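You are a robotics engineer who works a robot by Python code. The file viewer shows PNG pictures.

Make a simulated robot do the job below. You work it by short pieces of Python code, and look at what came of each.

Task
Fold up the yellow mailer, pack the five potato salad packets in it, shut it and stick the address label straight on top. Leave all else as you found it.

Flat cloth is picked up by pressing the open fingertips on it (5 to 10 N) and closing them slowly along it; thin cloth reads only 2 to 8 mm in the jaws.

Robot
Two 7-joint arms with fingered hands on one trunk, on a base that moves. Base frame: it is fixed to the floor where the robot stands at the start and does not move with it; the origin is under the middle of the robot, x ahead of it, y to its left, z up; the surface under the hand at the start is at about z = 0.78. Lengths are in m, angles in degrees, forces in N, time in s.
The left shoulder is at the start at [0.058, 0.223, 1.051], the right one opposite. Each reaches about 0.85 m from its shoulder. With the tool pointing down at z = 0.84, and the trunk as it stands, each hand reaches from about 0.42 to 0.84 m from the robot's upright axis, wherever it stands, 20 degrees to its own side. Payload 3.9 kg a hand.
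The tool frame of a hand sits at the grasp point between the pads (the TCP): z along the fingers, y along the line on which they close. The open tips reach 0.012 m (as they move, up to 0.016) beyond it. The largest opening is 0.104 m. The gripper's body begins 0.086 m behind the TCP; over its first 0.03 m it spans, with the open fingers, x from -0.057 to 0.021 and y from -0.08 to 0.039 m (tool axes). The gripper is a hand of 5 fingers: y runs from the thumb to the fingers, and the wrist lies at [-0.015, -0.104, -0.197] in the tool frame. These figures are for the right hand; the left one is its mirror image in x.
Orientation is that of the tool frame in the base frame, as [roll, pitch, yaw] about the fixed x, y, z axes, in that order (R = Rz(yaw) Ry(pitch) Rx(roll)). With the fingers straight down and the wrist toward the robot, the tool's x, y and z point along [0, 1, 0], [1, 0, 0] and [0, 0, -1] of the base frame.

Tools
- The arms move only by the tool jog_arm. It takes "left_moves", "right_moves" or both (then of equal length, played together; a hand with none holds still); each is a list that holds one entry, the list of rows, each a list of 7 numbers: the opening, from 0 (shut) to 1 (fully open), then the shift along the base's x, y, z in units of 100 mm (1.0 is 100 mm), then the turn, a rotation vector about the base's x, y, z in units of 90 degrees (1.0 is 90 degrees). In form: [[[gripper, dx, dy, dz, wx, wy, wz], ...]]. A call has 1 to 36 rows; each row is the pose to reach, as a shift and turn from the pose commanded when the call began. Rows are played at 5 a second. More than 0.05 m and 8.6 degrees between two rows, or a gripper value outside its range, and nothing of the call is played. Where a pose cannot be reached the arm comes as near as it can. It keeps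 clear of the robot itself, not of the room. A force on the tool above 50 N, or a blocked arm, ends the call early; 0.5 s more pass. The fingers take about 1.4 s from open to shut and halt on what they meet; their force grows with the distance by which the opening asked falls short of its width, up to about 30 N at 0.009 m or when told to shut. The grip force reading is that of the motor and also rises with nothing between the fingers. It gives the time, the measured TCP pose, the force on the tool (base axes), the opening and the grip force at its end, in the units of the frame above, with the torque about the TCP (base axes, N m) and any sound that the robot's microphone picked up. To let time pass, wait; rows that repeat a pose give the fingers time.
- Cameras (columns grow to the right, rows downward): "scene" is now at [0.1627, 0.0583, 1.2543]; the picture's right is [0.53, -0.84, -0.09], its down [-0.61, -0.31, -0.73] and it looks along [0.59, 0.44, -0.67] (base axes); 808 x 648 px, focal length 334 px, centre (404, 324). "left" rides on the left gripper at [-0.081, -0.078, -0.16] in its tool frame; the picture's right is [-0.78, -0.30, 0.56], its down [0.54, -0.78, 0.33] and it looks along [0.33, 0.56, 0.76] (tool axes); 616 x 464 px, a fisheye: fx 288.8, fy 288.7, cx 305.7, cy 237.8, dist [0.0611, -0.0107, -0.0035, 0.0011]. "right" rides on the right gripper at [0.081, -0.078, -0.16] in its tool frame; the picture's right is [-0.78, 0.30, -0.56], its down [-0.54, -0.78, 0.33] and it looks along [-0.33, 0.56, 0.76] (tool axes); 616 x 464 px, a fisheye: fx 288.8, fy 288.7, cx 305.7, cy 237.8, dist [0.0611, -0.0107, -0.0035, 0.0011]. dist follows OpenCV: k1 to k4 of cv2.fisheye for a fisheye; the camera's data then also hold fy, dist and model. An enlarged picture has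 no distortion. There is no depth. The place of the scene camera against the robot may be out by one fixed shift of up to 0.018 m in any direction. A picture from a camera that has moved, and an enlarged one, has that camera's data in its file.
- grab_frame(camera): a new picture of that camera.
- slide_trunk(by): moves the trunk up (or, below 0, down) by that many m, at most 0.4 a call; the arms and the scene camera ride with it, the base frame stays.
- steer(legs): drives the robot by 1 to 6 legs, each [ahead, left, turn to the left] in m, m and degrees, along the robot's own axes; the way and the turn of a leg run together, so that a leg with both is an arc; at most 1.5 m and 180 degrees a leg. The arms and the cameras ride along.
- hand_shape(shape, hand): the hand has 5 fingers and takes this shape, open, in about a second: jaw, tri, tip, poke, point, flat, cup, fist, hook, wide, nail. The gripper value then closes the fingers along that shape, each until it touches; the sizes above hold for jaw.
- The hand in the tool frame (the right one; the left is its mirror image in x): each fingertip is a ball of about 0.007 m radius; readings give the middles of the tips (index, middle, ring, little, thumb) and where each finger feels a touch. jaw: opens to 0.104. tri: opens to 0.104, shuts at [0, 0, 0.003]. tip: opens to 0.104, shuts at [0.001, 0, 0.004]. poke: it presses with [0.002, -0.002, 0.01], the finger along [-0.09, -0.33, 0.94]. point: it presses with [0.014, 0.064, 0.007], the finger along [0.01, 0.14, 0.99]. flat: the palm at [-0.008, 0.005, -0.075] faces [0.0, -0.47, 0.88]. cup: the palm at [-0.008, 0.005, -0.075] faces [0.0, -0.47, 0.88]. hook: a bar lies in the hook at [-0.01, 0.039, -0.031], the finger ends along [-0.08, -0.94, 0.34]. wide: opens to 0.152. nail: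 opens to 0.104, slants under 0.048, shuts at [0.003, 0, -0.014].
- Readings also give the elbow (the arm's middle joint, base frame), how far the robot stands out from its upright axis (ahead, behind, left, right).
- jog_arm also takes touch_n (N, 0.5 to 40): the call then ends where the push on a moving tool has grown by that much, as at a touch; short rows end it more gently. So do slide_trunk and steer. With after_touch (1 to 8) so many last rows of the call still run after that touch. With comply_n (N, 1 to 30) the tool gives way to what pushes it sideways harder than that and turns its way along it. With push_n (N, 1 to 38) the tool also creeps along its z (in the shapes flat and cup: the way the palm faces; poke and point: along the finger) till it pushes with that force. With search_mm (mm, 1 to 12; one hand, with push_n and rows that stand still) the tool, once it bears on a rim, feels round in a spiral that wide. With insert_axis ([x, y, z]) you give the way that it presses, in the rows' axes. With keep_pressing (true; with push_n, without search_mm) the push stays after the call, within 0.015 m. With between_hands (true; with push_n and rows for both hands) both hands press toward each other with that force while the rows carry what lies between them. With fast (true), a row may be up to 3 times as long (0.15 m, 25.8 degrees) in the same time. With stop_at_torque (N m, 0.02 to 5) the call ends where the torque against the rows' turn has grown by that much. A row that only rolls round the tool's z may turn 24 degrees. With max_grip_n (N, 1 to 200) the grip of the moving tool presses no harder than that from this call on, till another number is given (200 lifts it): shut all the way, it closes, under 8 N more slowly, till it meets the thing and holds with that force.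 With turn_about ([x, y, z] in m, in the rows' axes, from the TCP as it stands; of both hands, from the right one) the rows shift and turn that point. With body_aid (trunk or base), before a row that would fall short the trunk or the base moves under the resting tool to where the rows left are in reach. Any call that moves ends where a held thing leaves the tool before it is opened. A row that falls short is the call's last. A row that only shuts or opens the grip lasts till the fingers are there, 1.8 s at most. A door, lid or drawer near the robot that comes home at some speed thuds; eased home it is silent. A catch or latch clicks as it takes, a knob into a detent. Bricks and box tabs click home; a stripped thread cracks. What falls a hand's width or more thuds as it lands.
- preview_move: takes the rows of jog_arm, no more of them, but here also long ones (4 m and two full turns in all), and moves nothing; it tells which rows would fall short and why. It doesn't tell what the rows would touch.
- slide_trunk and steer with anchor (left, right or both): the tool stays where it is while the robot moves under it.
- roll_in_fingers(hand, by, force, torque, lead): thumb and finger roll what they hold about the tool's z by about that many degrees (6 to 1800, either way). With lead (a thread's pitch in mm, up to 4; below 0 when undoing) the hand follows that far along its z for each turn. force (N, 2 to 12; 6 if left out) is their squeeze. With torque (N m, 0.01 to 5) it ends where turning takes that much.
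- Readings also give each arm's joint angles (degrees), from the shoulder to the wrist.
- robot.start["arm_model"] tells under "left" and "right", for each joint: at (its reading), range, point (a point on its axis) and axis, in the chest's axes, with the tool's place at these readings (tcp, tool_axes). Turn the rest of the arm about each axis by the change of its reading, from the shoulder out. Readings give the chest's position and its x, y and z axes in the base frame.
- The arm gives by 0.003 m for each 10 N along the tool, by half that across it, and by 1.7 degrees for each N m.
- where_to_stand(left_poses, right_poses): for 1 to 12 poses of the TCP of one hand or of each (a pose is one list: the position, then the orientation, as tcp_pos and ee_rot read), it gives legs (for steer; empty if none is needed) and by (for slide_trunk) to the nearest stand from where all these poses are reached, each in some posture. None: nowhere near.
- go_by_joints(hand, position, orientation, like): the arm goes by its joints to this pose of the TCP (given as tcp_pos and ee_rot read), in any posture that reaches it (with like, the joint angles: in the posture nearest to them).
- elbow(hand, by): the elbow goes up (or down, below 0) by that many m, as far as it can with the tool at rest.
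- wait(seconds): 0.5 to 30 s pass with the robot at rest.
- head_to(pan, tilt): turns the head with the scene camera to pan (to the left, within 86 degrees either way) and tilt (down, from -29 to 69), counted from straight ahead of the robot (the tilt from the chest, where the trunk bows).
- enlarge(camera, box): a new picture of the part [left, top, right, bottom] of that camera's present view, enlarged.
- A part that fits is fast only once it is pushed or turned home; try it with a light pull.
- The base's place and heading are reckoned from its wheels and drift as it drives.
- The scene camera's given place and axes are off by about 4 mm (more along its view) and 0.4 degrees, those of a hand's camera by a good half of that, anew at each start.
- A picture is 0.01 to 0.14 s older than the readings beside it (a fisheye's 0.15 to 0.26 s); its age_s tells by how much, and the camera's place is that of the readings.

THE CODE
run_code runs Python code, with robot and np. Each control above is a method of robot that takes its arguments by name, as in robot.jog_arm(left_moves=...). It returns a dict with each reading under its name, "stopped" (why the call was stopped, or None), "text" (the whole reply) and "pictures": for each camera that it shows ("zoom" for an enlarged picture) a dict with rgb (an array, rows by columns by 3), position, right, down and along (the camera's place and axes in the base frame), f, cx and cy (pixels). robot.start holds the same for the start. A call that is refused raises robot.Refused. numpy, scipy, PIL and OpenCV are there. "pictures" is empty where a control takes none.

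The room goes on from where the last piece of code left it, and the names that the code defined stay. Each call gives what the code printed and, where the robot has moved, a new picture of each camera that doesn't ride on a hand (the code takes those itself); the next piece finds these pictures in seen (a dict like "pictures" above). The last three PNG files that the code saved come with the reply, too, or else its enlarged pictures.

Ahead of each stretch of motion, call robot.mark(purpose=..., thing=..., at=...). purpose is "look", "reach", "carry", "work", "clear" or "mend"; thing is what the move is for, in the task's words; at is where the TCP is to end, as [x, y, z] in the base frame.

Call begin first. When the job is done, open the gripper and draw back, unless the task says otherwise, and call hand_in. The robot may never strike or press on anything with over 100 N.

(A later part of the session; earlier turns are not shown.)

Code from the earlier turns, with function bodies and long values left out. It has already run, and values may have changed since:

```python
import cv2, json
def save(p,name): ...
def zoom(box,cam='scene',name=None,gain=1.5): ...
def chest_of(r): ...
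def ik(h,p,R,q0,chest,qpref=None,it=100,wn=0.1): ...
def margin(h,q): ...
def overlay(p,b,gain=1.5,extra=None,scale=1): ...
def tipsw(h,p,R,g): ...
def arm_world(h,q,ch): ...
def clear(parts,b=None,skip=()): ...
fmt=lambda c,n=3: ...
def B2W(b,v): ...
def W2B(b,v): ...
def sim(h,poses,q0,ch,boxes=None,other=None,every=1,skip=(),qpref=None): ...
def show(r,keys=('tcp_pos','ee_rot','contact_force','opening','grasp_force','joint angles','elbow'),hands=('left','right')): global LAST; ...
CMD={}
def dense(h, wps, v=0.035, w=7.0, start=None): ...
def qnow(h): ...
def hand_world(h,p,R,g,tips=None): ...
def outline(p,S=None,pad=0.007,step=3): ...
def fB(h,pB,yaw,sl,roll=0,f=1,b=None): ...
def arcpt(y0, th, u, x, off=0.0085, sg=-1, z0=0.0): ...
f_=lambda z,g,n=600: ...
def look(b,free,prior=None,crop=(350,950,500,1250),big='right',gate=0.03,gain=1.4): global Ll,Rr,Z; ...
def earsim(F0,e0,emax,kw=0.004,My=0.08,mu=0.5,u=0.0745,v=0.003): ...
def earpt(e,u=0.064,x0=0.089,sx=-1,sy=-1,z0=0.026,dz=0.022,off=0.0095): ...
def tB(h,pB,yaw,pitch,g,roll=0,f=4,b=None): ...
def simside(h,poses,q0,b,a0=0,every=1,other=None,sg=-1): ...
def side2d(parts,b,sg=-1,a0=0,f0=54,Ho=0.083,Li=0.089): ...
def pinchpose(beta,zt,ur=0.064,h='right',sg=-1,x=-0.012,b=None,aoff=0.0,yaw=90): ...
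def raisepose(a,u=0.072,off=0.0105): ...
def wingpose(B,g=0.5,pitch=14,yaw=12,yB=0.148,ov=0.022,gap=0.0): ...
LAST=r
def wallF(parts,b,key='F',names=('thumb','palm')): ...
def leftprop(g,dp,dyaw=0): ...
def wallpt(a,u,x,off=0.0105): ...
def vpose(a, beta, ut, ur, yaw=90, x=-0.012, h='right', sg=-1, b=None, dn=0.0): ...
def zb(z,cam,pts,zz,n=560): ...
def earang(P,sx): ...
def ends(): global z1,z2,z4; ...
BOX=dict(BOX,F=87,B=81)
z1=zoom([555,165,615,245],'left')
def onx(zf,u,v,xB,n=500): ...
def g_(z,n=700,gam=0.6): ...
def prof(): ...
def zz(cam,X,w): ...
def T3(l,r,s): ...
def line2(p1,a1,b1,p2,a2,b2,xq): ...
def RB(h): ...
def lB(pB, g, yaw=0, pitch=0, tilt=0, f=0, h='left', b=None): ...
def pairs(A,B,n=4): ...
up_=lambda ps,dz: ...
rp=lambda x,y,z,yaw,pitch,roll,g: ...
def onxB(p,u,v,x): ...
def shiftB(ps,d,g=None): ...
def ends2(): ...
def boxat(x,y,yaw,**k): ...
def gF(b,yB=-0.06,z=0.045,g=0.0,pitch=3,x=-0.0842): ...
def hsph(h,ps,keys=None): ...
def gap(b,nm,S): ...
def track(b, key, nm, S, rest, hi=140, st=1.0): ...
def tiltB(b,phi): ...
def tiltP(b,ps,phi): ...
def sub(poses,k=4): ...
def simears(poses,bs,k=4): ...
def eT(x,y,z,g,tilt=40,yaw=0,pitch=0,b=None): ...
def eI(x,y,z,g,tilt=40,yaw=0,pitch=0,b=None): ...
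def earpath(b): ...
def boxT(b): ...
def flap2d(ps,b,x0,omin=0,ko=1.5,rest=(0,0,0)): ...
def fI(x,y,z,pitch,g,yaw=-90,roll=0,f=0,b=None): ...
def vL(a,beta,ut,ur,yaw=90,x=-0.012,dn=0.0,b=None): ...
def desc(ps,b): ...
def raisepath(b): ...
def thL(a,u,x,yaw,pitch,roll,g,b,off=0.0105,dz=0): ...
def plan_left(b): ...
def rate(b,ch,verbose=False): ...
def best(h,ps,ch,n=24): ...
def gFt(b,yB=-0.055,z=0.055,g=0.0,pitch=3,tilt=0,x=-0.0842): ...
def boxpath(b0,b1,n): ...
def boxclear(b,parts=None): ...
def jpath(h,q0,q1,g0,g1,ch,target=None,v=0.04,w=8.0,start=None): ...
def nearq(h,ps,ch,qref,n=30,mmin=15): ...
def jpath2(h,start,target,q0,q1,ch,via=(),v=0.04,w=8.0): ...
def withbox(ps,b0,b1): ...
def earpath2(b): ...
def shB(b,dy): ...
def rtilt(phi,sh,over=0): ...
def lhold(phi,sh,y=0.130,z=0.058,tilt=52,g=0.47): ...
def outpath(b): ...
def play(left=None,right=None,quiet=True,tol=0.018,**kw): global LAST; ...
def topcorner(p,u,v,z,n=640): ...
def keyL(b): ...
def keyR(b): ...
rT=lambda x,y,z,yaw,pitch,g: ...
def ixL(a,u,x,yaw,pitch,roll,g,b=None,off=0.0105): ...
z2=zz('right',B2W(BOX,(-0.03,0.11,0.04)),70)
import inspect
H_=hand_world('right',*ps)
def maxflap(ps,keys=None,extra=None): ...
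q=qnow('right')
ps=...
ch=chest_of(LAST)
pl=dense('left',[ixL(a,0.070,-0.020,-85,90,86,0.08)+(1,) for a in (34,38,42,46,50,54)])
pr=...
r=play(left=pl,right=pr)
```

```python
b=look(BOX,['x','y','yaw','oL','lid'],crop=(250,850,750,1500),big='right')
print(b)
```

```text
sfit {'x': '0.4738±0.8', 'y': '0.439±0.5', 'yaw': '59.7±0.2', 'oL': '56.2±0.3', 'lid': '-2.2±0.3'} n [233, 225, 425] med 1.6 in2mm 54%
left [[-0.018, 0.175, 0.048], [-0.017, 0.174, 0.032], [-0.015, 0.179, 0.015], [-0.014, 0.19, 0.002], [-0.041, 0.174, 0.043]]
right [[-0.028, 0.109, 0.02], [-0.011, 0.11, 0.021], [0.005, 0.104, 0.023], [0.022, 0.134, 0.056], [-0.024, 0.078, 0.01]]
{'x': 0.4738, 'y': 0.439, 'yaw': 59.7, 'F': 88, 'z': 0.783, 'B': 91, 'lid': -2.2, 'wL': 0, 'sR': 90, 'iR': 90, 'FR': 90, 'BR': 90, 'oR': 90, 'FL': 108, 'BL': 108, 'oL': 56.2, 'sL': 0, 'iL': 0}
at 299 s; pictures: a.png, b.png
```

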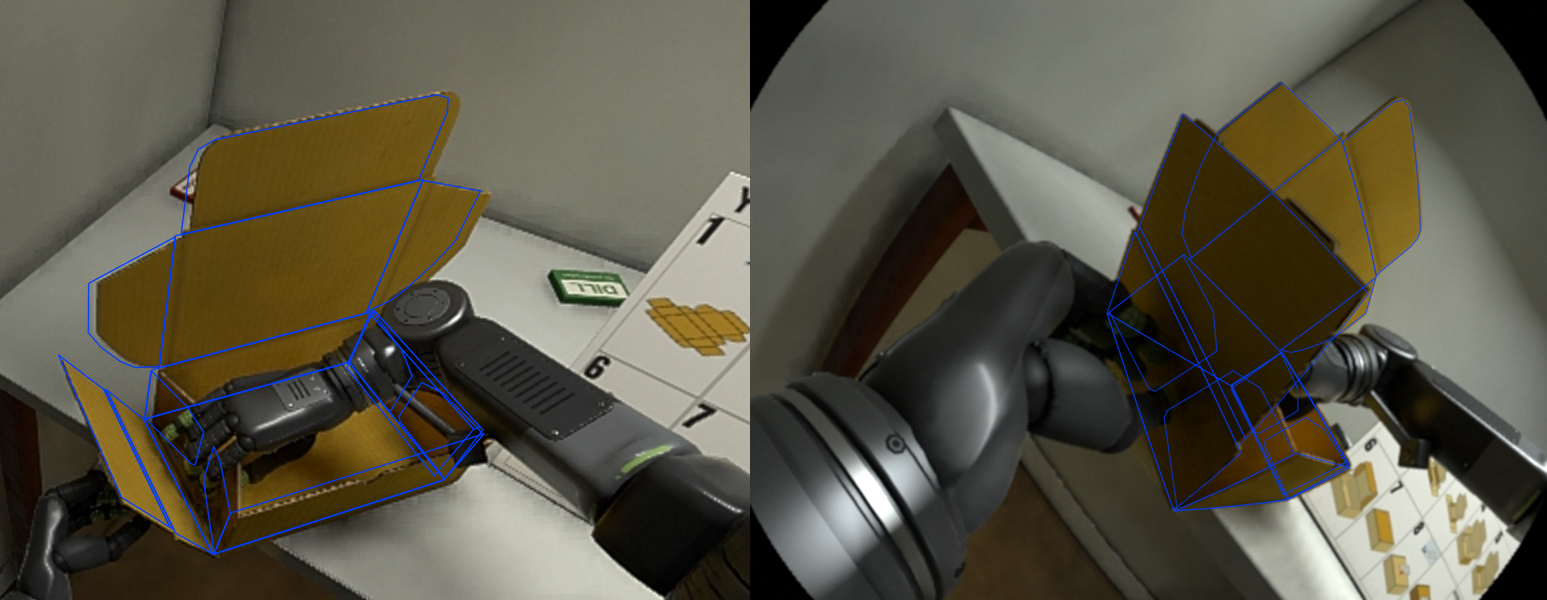

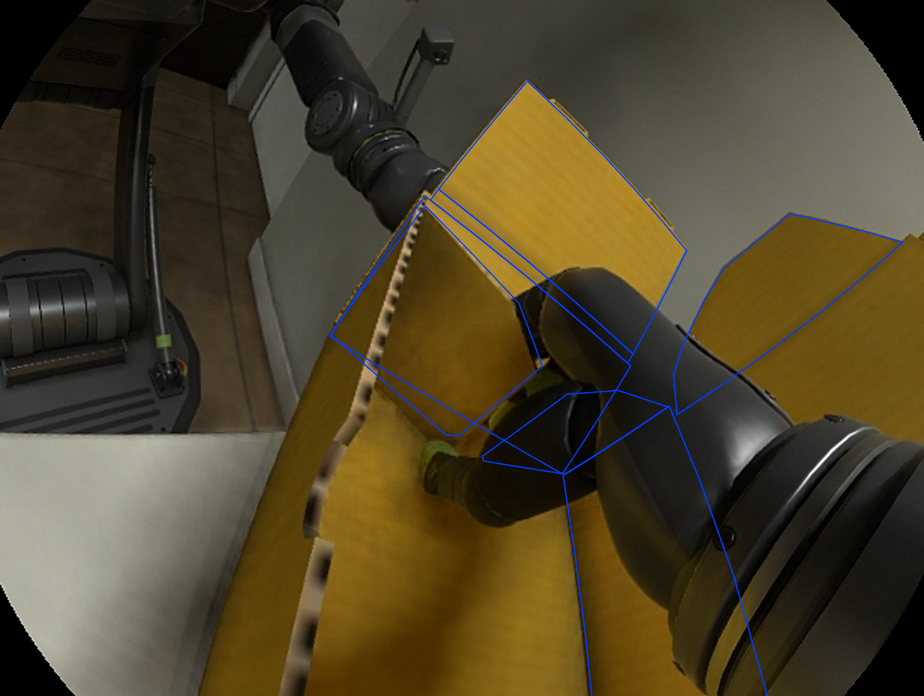

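```python
BOX=b
p0,R0,g0=CMD['right']
pr=dense('right',[tB('right',(-0.023,0.075,z_),86,p_,0.26)+(1,) for p_,z_ in ((23,-0.003),(24,-0.006),(25,-0.007),(26,-0.007),(27,-0.007),(27,-0.007),(27,-0.007))])
pl=dense('left',[ixL(a,0.070,-0.020,-85,90,86,0.08)+(1,) for a in (55,58,62,66,70,74,77)])
robot.mark(purpose='work',thing='left side wall of the yellow mailer',at=pl[-1][0].round(3).tolist())
r=play(left=pl,right=pr); show(r)
BOX.update(oL=78,FL=110,BL=110)
b=look(BOX,['x','y','yaw','oL'],crop=(250,850,750,1500),big='left')
```

```text
[right is [ 3.  1. 10.] mm off its aim]
t 300.6 stopped: None
  left tcp_pos [0.3264, 0.4919, 0.8411] ee_rot [86.8, 86.1, 61.2] contact [-1.4, 1.7, 0.0] opening 0.0098 grasp_f 0.1 joint a [-20.2, -3.7, -11.2, 110.1, -3.6, 4.6, 82.8] elbow [-0.1911, 0.429, 0.8502]
  right tcp_pos [0.3855, 0.468, 0.7981] ee_rot [153.9, 0.7, -124.5] contact [1.6, -1.8, 18.6] opening 0.0284 grasp_f 4.5 joint a [69.0, 4.0, -83.1, 31.6, 135.4, -87.5, -109.2] elbow [0.343, 0.1747, 1.0261]
  > left_touch: [-, -, -, -, [-0.0029, -0.0135, 0.0122]]
  > right_touch: [[0.0135, 0.0278, -0.0538], -, -, [-0.0497, 0.035, -0.0493], [0.0036, -0.0116, 0.0075]]
  > left joints allow a turn about the tool's z of: [280.0, -10.0]
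  > right joints allow a turn about the tool's z of: [90.0, 0.0]
sfit {'x': '0.4785±1.0', 'y': '0.437±0.6', 'yaw': '59.8±0.3', 'oL': '76.6±0.6'} n [206, 267, 358] med 1.6 in2mm 56%
left [[-0.017, 0.156, 0.065], [-0.016, 0.156, 0.048], [-0.015, 0.16, 0.031], [-0.014, 0.172, 0.017], [-0.04, 0.155, 0.056]]
right [[-0.024, 0.117, 0.021], [-0.008, 0.114, 0.021], [0.008, 0.108, 0.022], [0.026, 0.136, 0.057], [-0.023, 0.086, 0.009]]
at 301 s; pictures: scene, a.png, b.png
```

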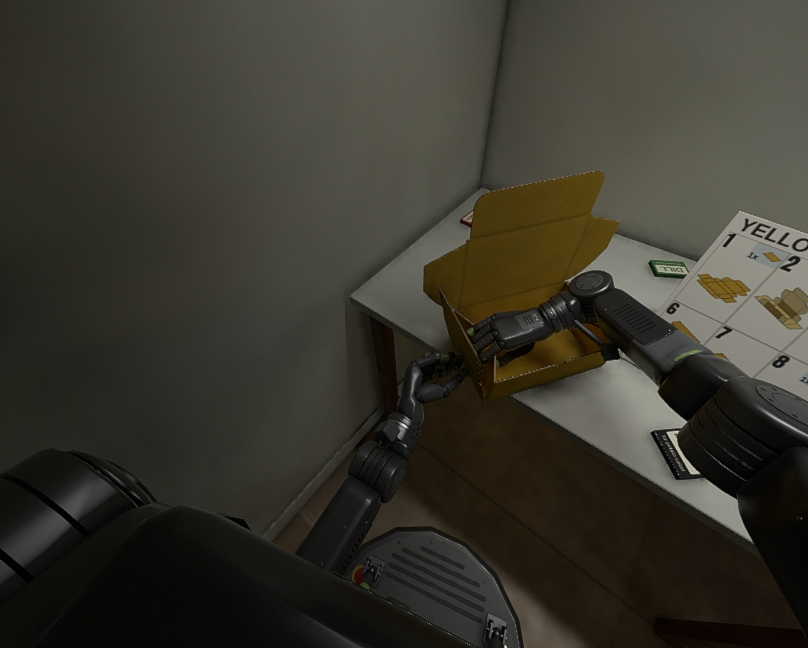

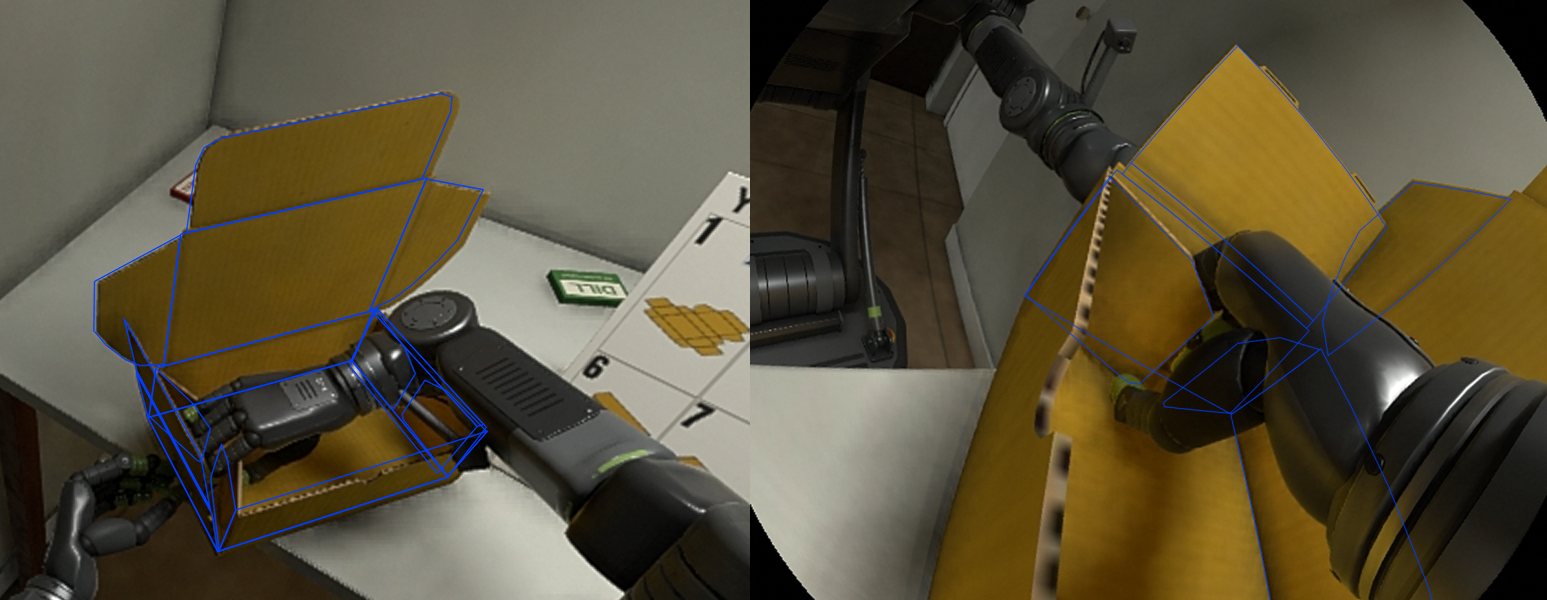

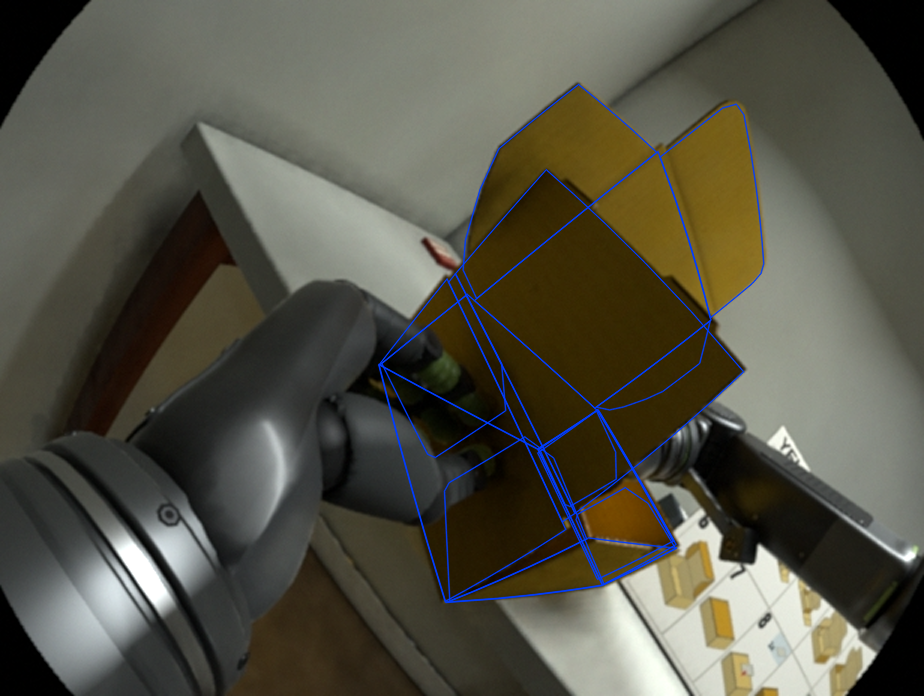

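```python
BOX=b; ch=chest_of(LAST); q=qnow('right')
for yaw in (30,50,70,86):
  for g in (0.1,0.45):
    ps=tB('right',(-0.025,-0.06,0.008),yaw,3,g)
    qq,e=ik('right',ps[0],ps[1],q,ch,it=120,wn=0.02)
    parts={**hand_world('right',*ps),**arm_world('right',qq,ch)}
    print(yaw,g,np.round([W2B(BOX,t) for t in tipsw('right',*ps)],3).tolist(),'e%.0f'%(e*1000),np.round(np.degrees(qq)).astype(int),'m%.0f'%margin('right',qq),fmt(clear(parts,BOX,('base','table')),4))
```

```text
30 0.1 [[-0.006, -0.042, 0.008], [0.003, -0.057, 0.008], [0.011, -0.07, 0.012], [0.019, -0.083, 0.025], [-0.025, -0.06, 0.008]] e0 [  80   27 -101   66  117  -38  -48] m46 lit/iR:16 lit/sR:16 thumb/F:18 palm/iR:19
30 0.45 [[0.025, -0.024, 0.01], [0.034, -0.039, 0.01], [0.043, -0.052, 0.014], [0.05, -0.066, 0.029], [-0.025, -0.06, 0.008]] e0 [  81   24 -101   63  117  -38  -47] m46 lit/B:19 ring/B:24 lit/iR:24 lit/sR:24
50 0.1 [[-0.013, -0.037, 0.008], [-0.0, -0.048, 0.008], [0.013, -0.057, 0.012], [0.025, -0.066, 0.025], [-0.025, -0.06, 0.008]] e0 [ 77  21 -93  52 123 -58 -75] m41 wrist/iR:22 wrist/sR:22 palm/iR:23 palm/sR:23
50 0.45 [[0.01, -0.009, 0.01], [0.023, -0.02, 0.01], [0.036, -0.03, 0.014], [0.047, -0.04, 0.029], [-0.025, -0.06, 0.008]] e0 [ 77  19 -93  51 123 -57 -74] m41 lit/B:23 wrist/iR:28 wrist/sR:28 lit/lid:28
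70 0.1 [[-0.022, -0.034, 0.008], [-0.006, -0.04, 0.008], [0.009, -0.045, 0.012], [0.024, -0.049, 0.025], [-0.025, -0.06, 0.008]] e0 [ 77  11 -90  32 126 -77 -98] m30 thumb/iR:18 wrist/iR:22 wrist/sR:22 thumb/sR:22
70 0.45 [[-0.01, 0.0, 0.01], [0.006, -0.006, 0.01], [0.022, -0.011, 0.014], [0.036, -0.017, 0.029], [-0.025, -0.06, 0.008]] e0 [ 77  11 -91  35 125 -75 -96] m33 wrist/iR:28 wrist/sR:28 wrist/oR:31 thumb/iR:31
86 0.1 [[-0.029, -0.034, 0.008], [-0.012, -0.035, 0.008], [0.004, -0.036, 0.012], [0.019, -0.036, 0.025], [-0.025, -0.06, 0.008]] e12 [  77   -4  -93    3  126  -95 -122] m1 thumb/iR:15 thumb/sR:20 thumb/FR:21 wrist/iR:22
86 0.45 [[-0.027, 0.002, 0.01], [-0.01, 0.001, 0.01], [0.007, 0.001, 0.014], [0.022, -0.002, 0.029], [-0.025, -0.06, 0.008]] e1 [  77   -4  -92    7  124  -93 -118] m5 wrist/iR:29 wrist/sR:29 thumb/iR:30 wrist/oR:32
at 301 s; pictures: none, as the robot has not moved
```

```python
pl=dense('left',[ixL(a,0.070,-0.020,-85,90,86,0.08)+(1,) for a in (72,65,58,52,47,43,42,42,42)])
thp=W2B(BOX,tipsw('right',*CMD['right'])[4]); print(thp)
pr=dense('right',[tB('right',(thp[0],thp[1],z_),86,p_,g_)+(1,) for p_,z_,g_ in ((27,-0.005,0.26),(27,-0.003,0.26),(26,-0.002,0.30),(25,-0.002,0.37),(24,-0.002,0.44),(23,-0.002,0.51),(22,-0.002,0.58),(22,-0.002,0.62),(22,-0.002,0.62))])
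for i in (3,5,8):
    S,nm=hsph('right',pr[i]); S[:,2]+=0.010; bb=dict(BOX,oL=[72,65,58,52,47,43,42,42,42][i]); d,k=gap(bb,'oL',S); print(i,round(d*1000),nm[k],np.round([W2B(BOX,t) for t in tipsw('right',*pr[i])],3).tolist())
robot.mark(purpose='work',thing='left ears of the yellow mailer',at=pr[-1][0].round(3).tolist())
r=play(left=pl,right=pr); show(r)
BOX.update(oL=42,FL=90,BL=90)
b=look(BOX,['x','y','yaw','oL'],crop=(250,850,750,1500),big='right')
```

```text
[-0.0235  0.0801 -0.007 ]
3 7 idx [[-0.026, 0.129, 0.02], [-0.009, 0.128, 0.019], [0.007, 0.126, 0.023], [0.022, 0.119, 0.037], [-0.024, 0.08, -0.002]]
5 4 idx [[-0.025, 0.143, 0.024], [-0.008, 0.142, 0.023], [0.008, 0.141, 0.027], [0.023, 0.133, 0.041], [-0.024, 0.08, -0.002]]
8 0 idx [[-0.025, 0.154, 0.027], [-0.007, 0.153, 0.026], [0.009, 0.152, 0.03], [0.024, 0.144, 0.045], [-0.024, 0.08, -0.002]]
  [right is [-1.  1. 11.] mm off its aim]
t 302.9 stopped: None
  left tcp_pos [0.3023, 0.507, 0.8149] ee_rot [88.9, 86.1, 63.3] contact [-0.6, 1.1, -3.7] opening 0.0067 grasp_f 0.1 joint a [-22.6, -0.1, -9.6, 107.5, -1.6, 10.1, 84.3] elbow [-0.2096, 0.4439, 0.8531]
  right tcp_pos [0.366, 0.4788, 0.8097] ee_rot [157.9, 0.9, -123.8] contact [-1.4, -0.4, 18.4] opening 0.0714 grasp_f 12.3 joint a [70.2, 7.7, -84.2, 45.0, 132.4, -80.5, -101.5] elbow [0.3499, 0.1538, 1.0322]
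  > left_touch: [[-0.01, 0.0119, 0.0121], -, -, -, -]
  > right_touch: [[0.0102, 0.0469, 0.0114], -, -, [-0.0467, 0.0327, -0.038], [0.0051, -0.0452, 0.0112]]
  > left joints allow a turn about the tool's z of: [290.0, -80.0]
  > right joints allow a turn about the tool's z of: [70.0, -20.0]
sfit {'x': '0.4783±0.8', 'y': '0.4379±0.5', 'yaw': '59.8±0.3', 'oL': '44.2±0.3'} n [228, 259, 362] med 2.0 in2mm 50%
left [[-0.017, 0.184, 0.038], [-0.016, 0.184, 0.022], [-0.014, 0.188, 0.005], [-0.014, 0.2, -0.009], [-0.04, 0.181, 0.032]]
right [[-0.025, 0.159, 0.039], [-0.008, 0.154, 0.037], [0.008, 0.153, 0.042], [0.024, 0.157, 0.062], [-0.024, 0.08, 0.01]]
at 303 s; pictures: scene, a.png, b.png
```

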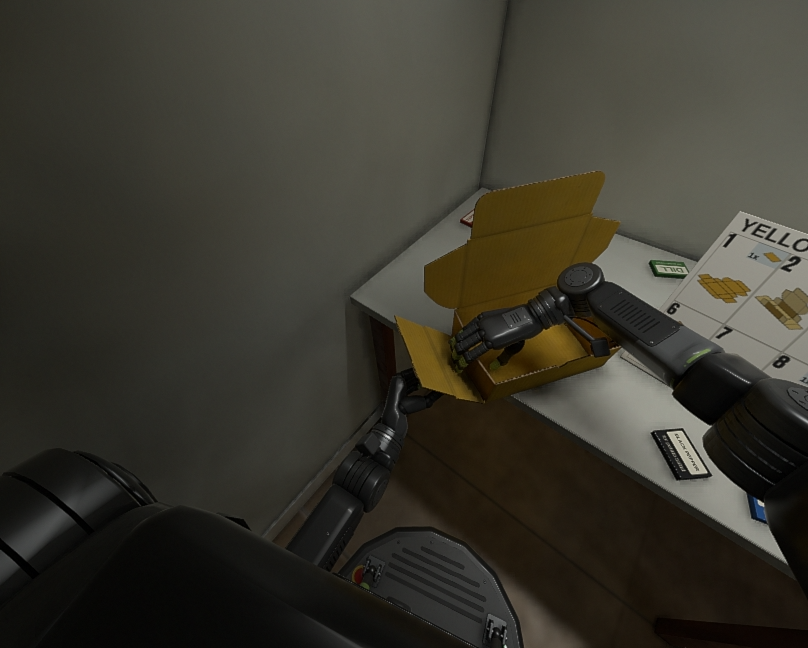

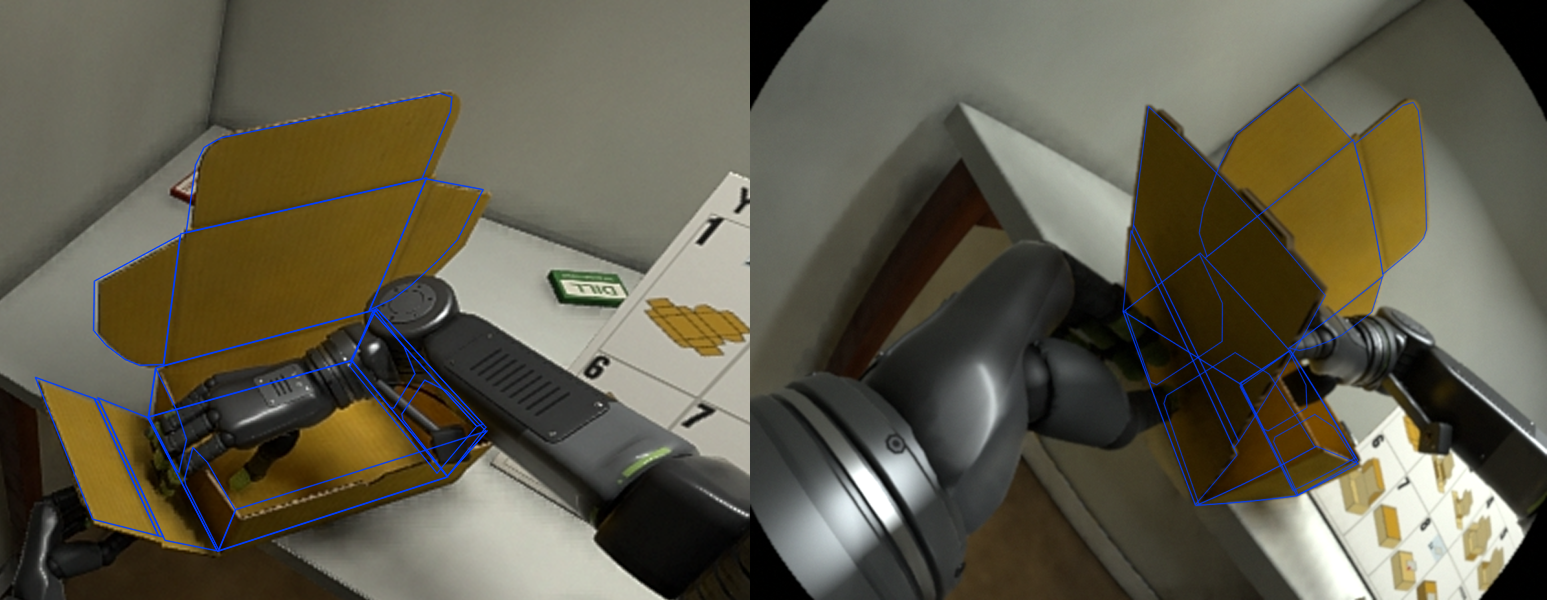

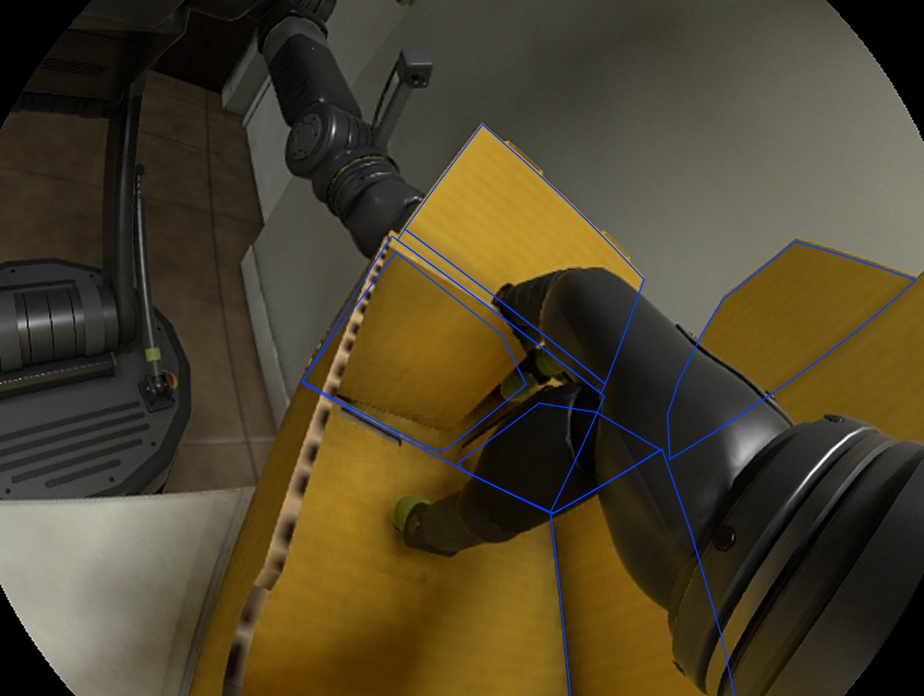

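```python
BOX=b
z1=zoom('right',[180,130,420,360]); z2=zoom('scene',[430,300,530,410])
save(np.hstack([cv2.resize(overlay(z1,BOX,1.5,scale=1),(780,750)),cv2.resize(overlay(z2,BOX,1.6,scale=1),(682,750))]),'a.png')
```

```text
Traceback (most recent call last):
  File "code222", line 2, in <module>
    z1=zoom('right',[180,130,420,360]); z2=zoom('scene',[430,300,530,410])
  File "code4", line 3, in zoom
    z=robot.enlarge(camera=cam,box=[int(b) for b in box])['pictures']['zoom']
                                    ~~~^^^
ValueError: invalid literal for int() with base 10: 'r'
at 303 s; pictures: none, as the robot has not moved
```

```python
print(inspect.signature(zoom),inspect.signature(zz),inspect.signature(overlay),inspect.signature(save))
z1=zoom([180,130,420,360],'right'); z2=zoom([430,300,530,410],'scene')
save(overlay(z1,BOX,1.5,scale=1.5),'a.png'); save(overlay(z2,BOX,1.8,scale=1.3),'b.png')
```

```text
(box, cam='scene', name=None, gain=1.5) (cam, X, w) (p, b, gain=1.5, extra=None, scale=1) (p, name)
at 304 s; pictures: a.png, b.png
```

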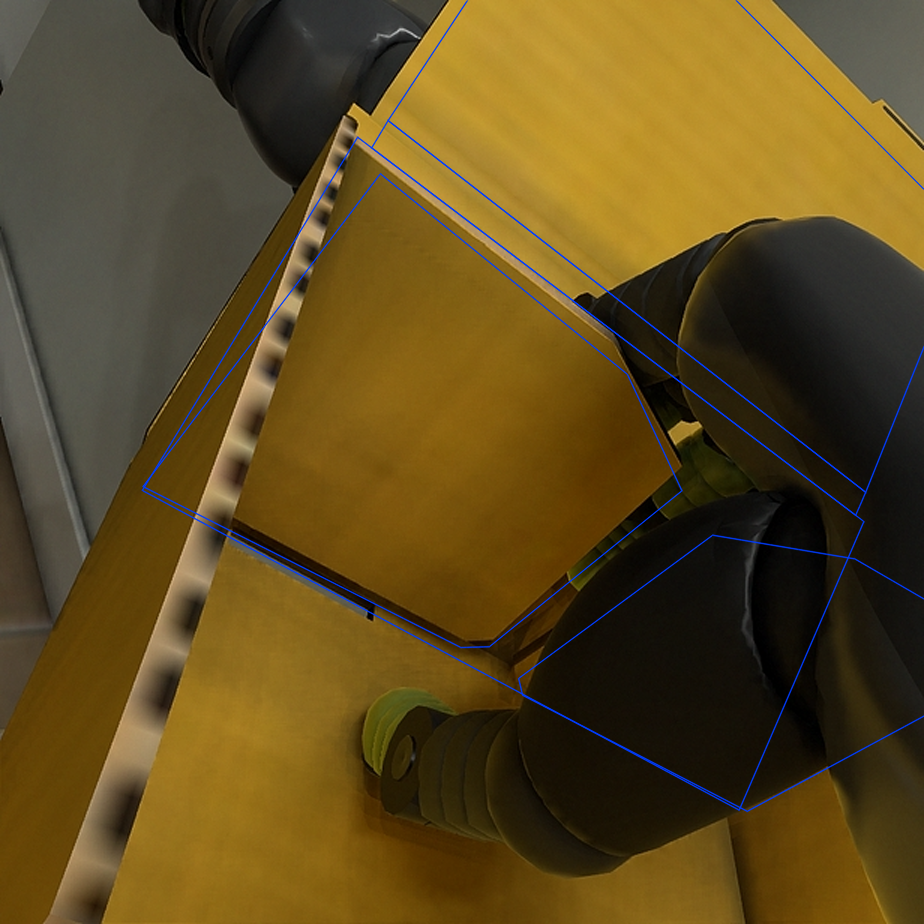

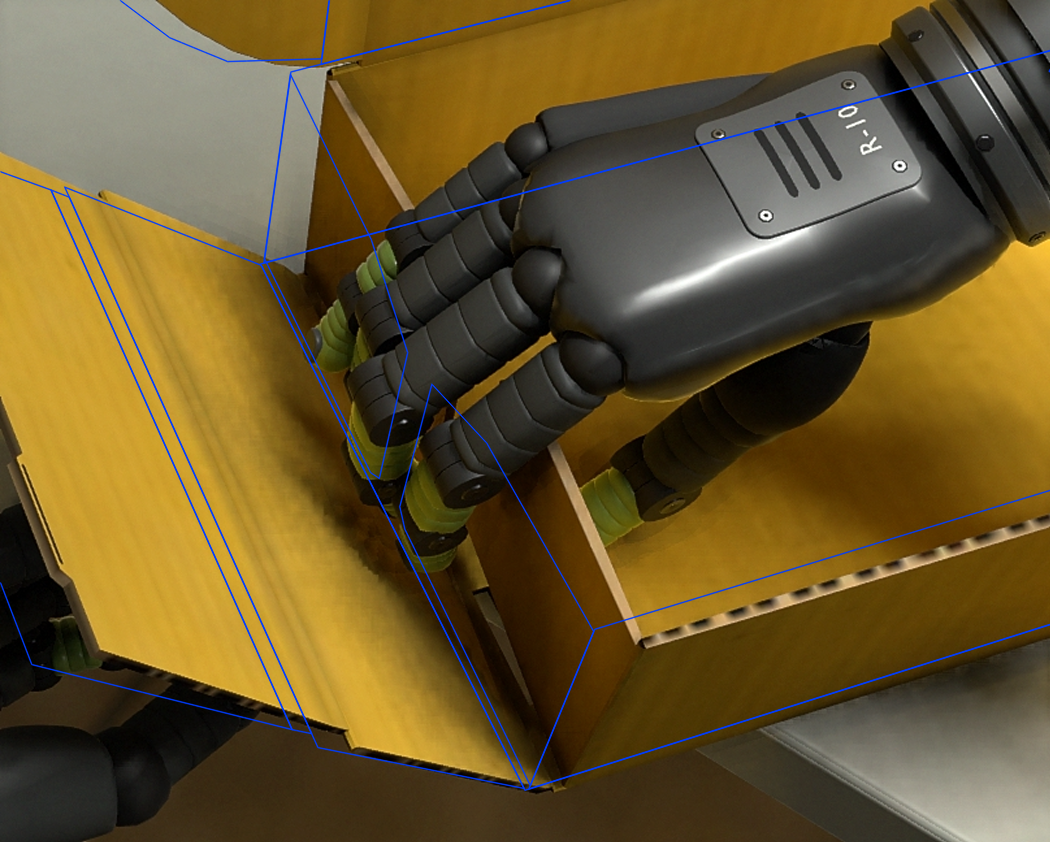

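```python
ch=chest_of(LAST)
w=[tB('right',(-0.024,0.080,0.022),86,22,0.62)+(1,),tB('right',(-0.024,0.079,0.045),86,22,0.62)+(1,),tB('right',(-0.024,0.070,0.066),85,21,0.62)+(1,),
   tB('right',(-0.026,0.040,0.074),78,18,0.58),tB('right',(-0.030,-0.015,0.060),60,10,0.48),tB('right',(-0.032,-0.050,0.030),46,3,0.40),tB('right',(-0.032,-0.052,0.014),45,1,0.40)+(2,),tB('right',(-0.032,-0.052,-0.002),45,1,0.40)+(3,)]
pr=dense('right',w,v=0.025); print(len(pr))
Q=sim('right',pr,qnow('right'),ch,BOX,skip=('base','table'))
print(np.round([W2B(BOX,t) for t in tipsw('right',*pr[-1])],3).tolist())
```

```text
16
0 [0.367 0.478 0.822] e0 [ 71   8 -84  46 133 -80 -99] m31 | idx/oL:9 mid/oL:9 lit/BL:9 idx/FL:9
1 [0.368 0.477 0.845] e0 [ 73  10 -84  50 133 -80 -96] m31 | lit/BL:17 idx/FL:19 mid/FL:20 ring/BL:20
2 [0.376 0.474 0.866] e0 [ 75  11 -84  52 133 -80 -93] m31 | idx/FL:19 mid/FL:23 ring/BL:25 mid/BL:29
3 [0.39  0.466 0.868] e0 [ 76  14 -84  54 132 -78 -91] m32 | idx/FL:13 mid/FL:20 ring/BL:20 mid/BL:24
4 [0.404 0.459 0.871] e0 [ 77  16 -84  56 132 -75 -89] m32 | idx/FL:19 mid/FL:27 ring/BL:27 mid/BL:28
5 [0.423 0.45  0.864] e0 [ 77  18 -85  58 130 -71 -85] m34 | idx/FL:32 mid/BL:39 idx/BL:39 mid/FL:40
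6 [0.442 0.441 0.858] e0 [ 78  21 -86  60 128 -66 -80] m36 | lit/lid:38 thumb/F:40 lit/B:41 palm/lid:48
7 [0.46  0.432 0.851] e0 [ 78  23 -88  62 126 -62 -76] m38 | lit/lid:35 lit/B:37 thumb/F:37 ring/lid:46
8 [0.473 0.426 0.84 ] e0 [ 78  23 -90  62 124 -59 -72] m40 | thumb/F:31 lit/lid:33 lit/B:34 ring/B:44
9 [0.485 0.419 0.828] e0 [ 79  24 -91  62 122 -55 -68] m42 | thumb/F:27 lit/B:31 lit/lid:31 ring/lid:42
10 [0.498 0.413 0.817] e0 [ 79  24 -94  62 119 -52 -63] m45 | thumb/F:25 lit/B:31 lit/lid:31 ring/B:40
11 [0.499 0.412 0.809] e0 [ 79  23 -94  61 119 -52 -63] m45 | thumb/F:26 lit/B:30 lit/lid:31 ring/B:39
12 [0.5   0.412 0.8  ] e0 [ 78  23 -95  60 118 -51 -62] m46 | thumb/F:26 lit/B:30 lit/lid:33 ring/B:38
13 [0.5   0.412 0.795] e0 [ 78  22 -95  59 118 -51 -63] m45 | thumb/F:26 lit/B:30 wrist/iR:34 wrist/sR:34
14 [0.5   0.412 0.789] e0 [ 77  22 -95  58 118 -51 -64] m45 | thumb/F:26 wrist/iR:30 wrist/sR:30 lit/B:30
15 [0.5   0.412 0.784] e0 [ 77  22 -95  58 118 -51 -64] m45 | thumb/F:25 wrist/iR:26 wrist/sR:26 palm/iR:28
[[0.004, -0.008, -0.002], [0.016, -0.02, -0.002], [0.028, -0.031, 0.002], [0.038, -0.041, 0.016], [-0.032, -0.052, -0.002]]
at 304 s; pictures: none, as the robot has not moved
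```

```python
robot.mark(purpose='reach',thing='base of the yellow mailer, to hold it',at=pr[-1][0].round(3).tolist())
r=play(right=pr); show(r)
b=look(BOX,['x','y','yaw','oL'],crop=(250,850,750,1500),big='right')
```

```text
[right is [ 3.  1. 11.] mm off its aim]
t 307.6 stopped: None
  left tcp_pos [0.3022, 0.5056, 0.8159] ee_rot [86.4, 85.9, 60.9] contact [0.1, 0.3, -0.8] opening 0.0067 grasp_f 0.0 joint a [-22.5, -0.2, -9.7, 107.5, -1.6, 10.1, 84.3] elbow [-0.2096, 0.4439, 0.8531]
  right tcp_pos [0.5026, 0.4127, 0.7955] ee_rot [179.3, 0.5, -164.8] contact [-0.1, -1.0, 14.6] opening 0.044 grasp_f 0.4 joint a [78.3, 22.2, -95.2, 59.1, 117.8, -51.2, -63.3] elbow [0.377, 0.0777, 1.0776]
  > right_touch: [-, -, -, -, [0.0039, -0.0336, 0.0109]]
  > right joints allow a turn about the tool's z of: [20.0, -30.0]
sfit {'x': '0.4861±0.8', 'y': '0.4341±0.5', 'yaw': '60.7±0.2', 'oL': '40.7±0.3'} n [263, 338, 528] med 3.8 in2mm 40%
left [[-0.017, 0.193, 0.039], [-0.015, 0.192, 0.023], [-0.013, 0.196, 0.006], [-0.012, 0.208, -0.008], [-0.039, 0.19, 0.033]]
right [[0.005, -0.0, 0.009], [0.017, -0.013, 0.008], [0.029, -0.023, 0.012], [0.039, -0.033, 0.025], [-0.033, -0.045, 0.009]]
at 308 s; pictures: scene, a.png, b.png
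```

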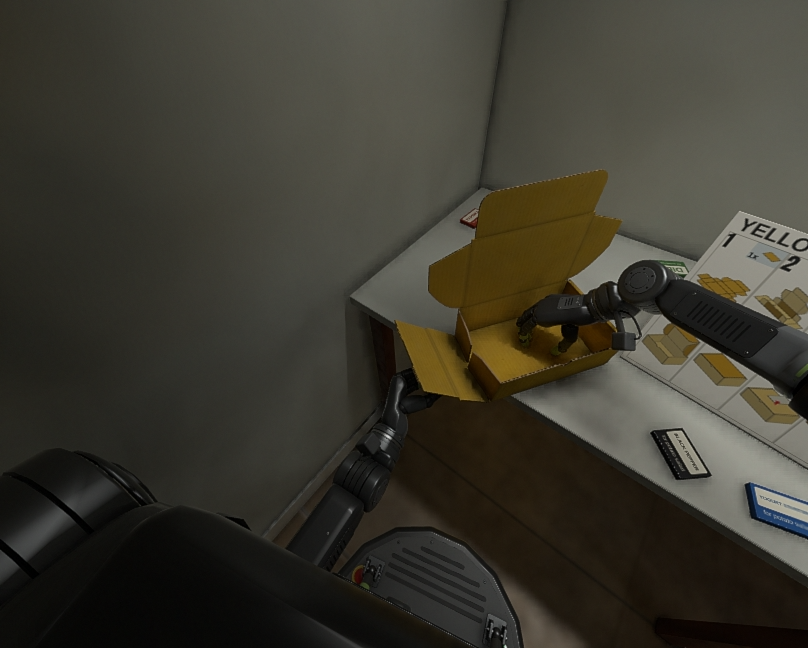

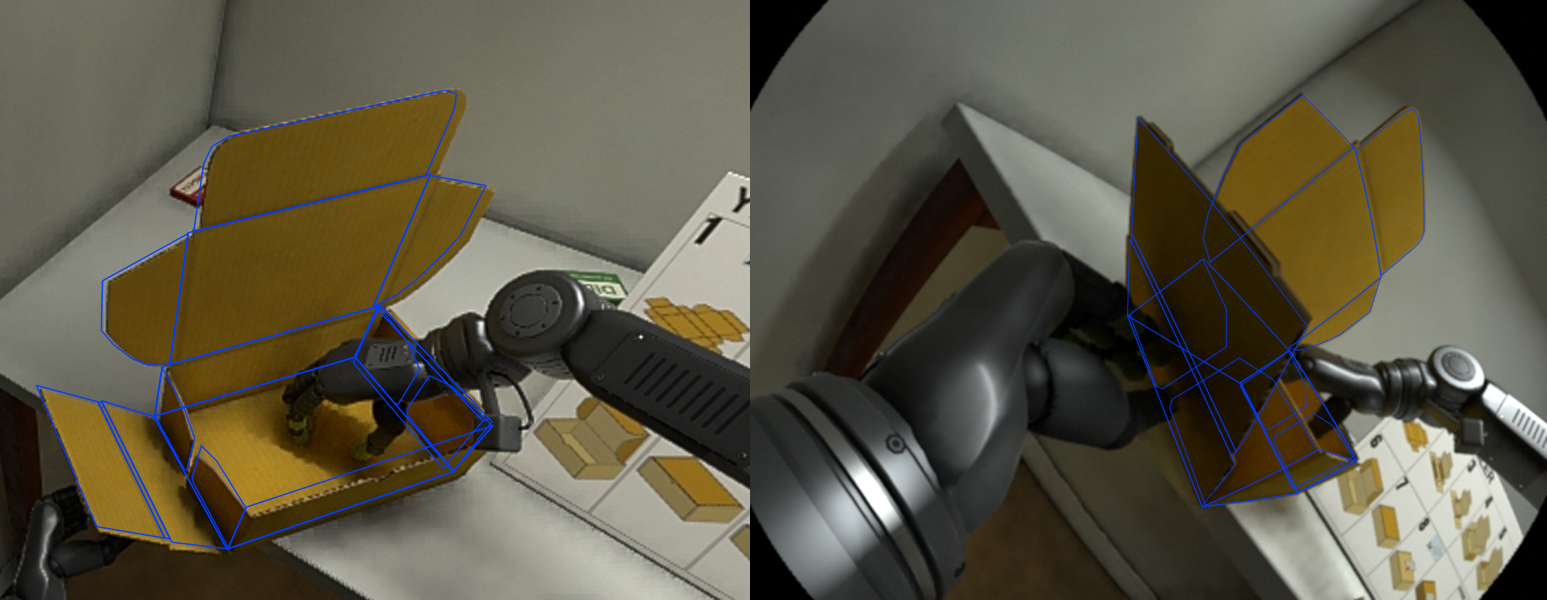

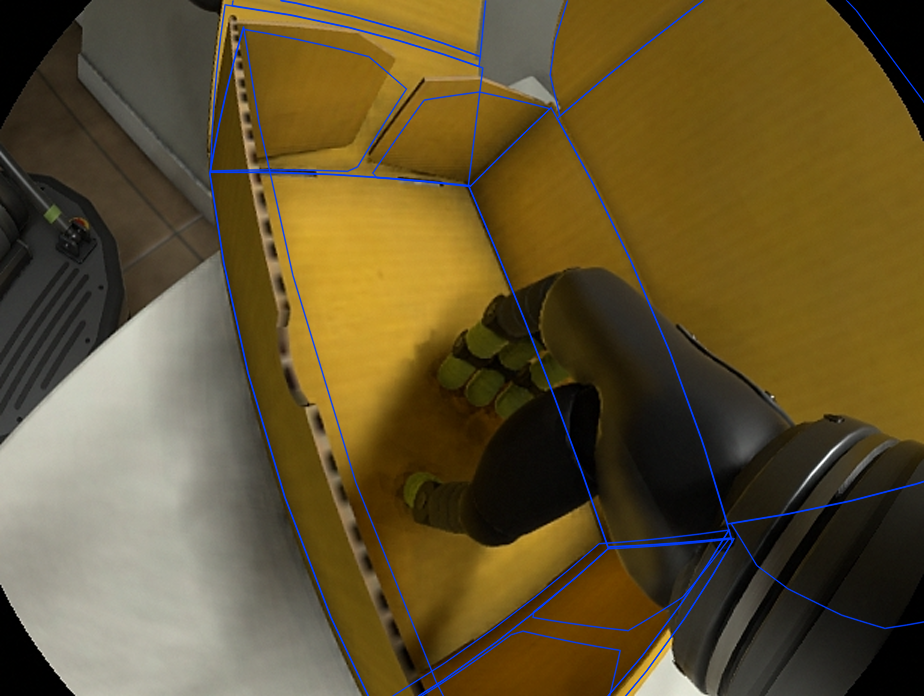

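```python
BOX=b
z1=zoom([120,0,400,200],'right')
def ov2(bb): save(overlay(z1,bb,1.5,scale=1.6),'a.png')
ov2(dict(BOX,F=86,B=88,FL=80,BL=80))
z2=zz('scene',B2W(BOX,(0,0.13,0.04)),110); save(overlay(z2,dict(BOX,F=86,B=88,FL=80,BL=80),1.8,scale=1.2),'b.png')
```

```text
at 308 s; pictures: a.png, b.png
```

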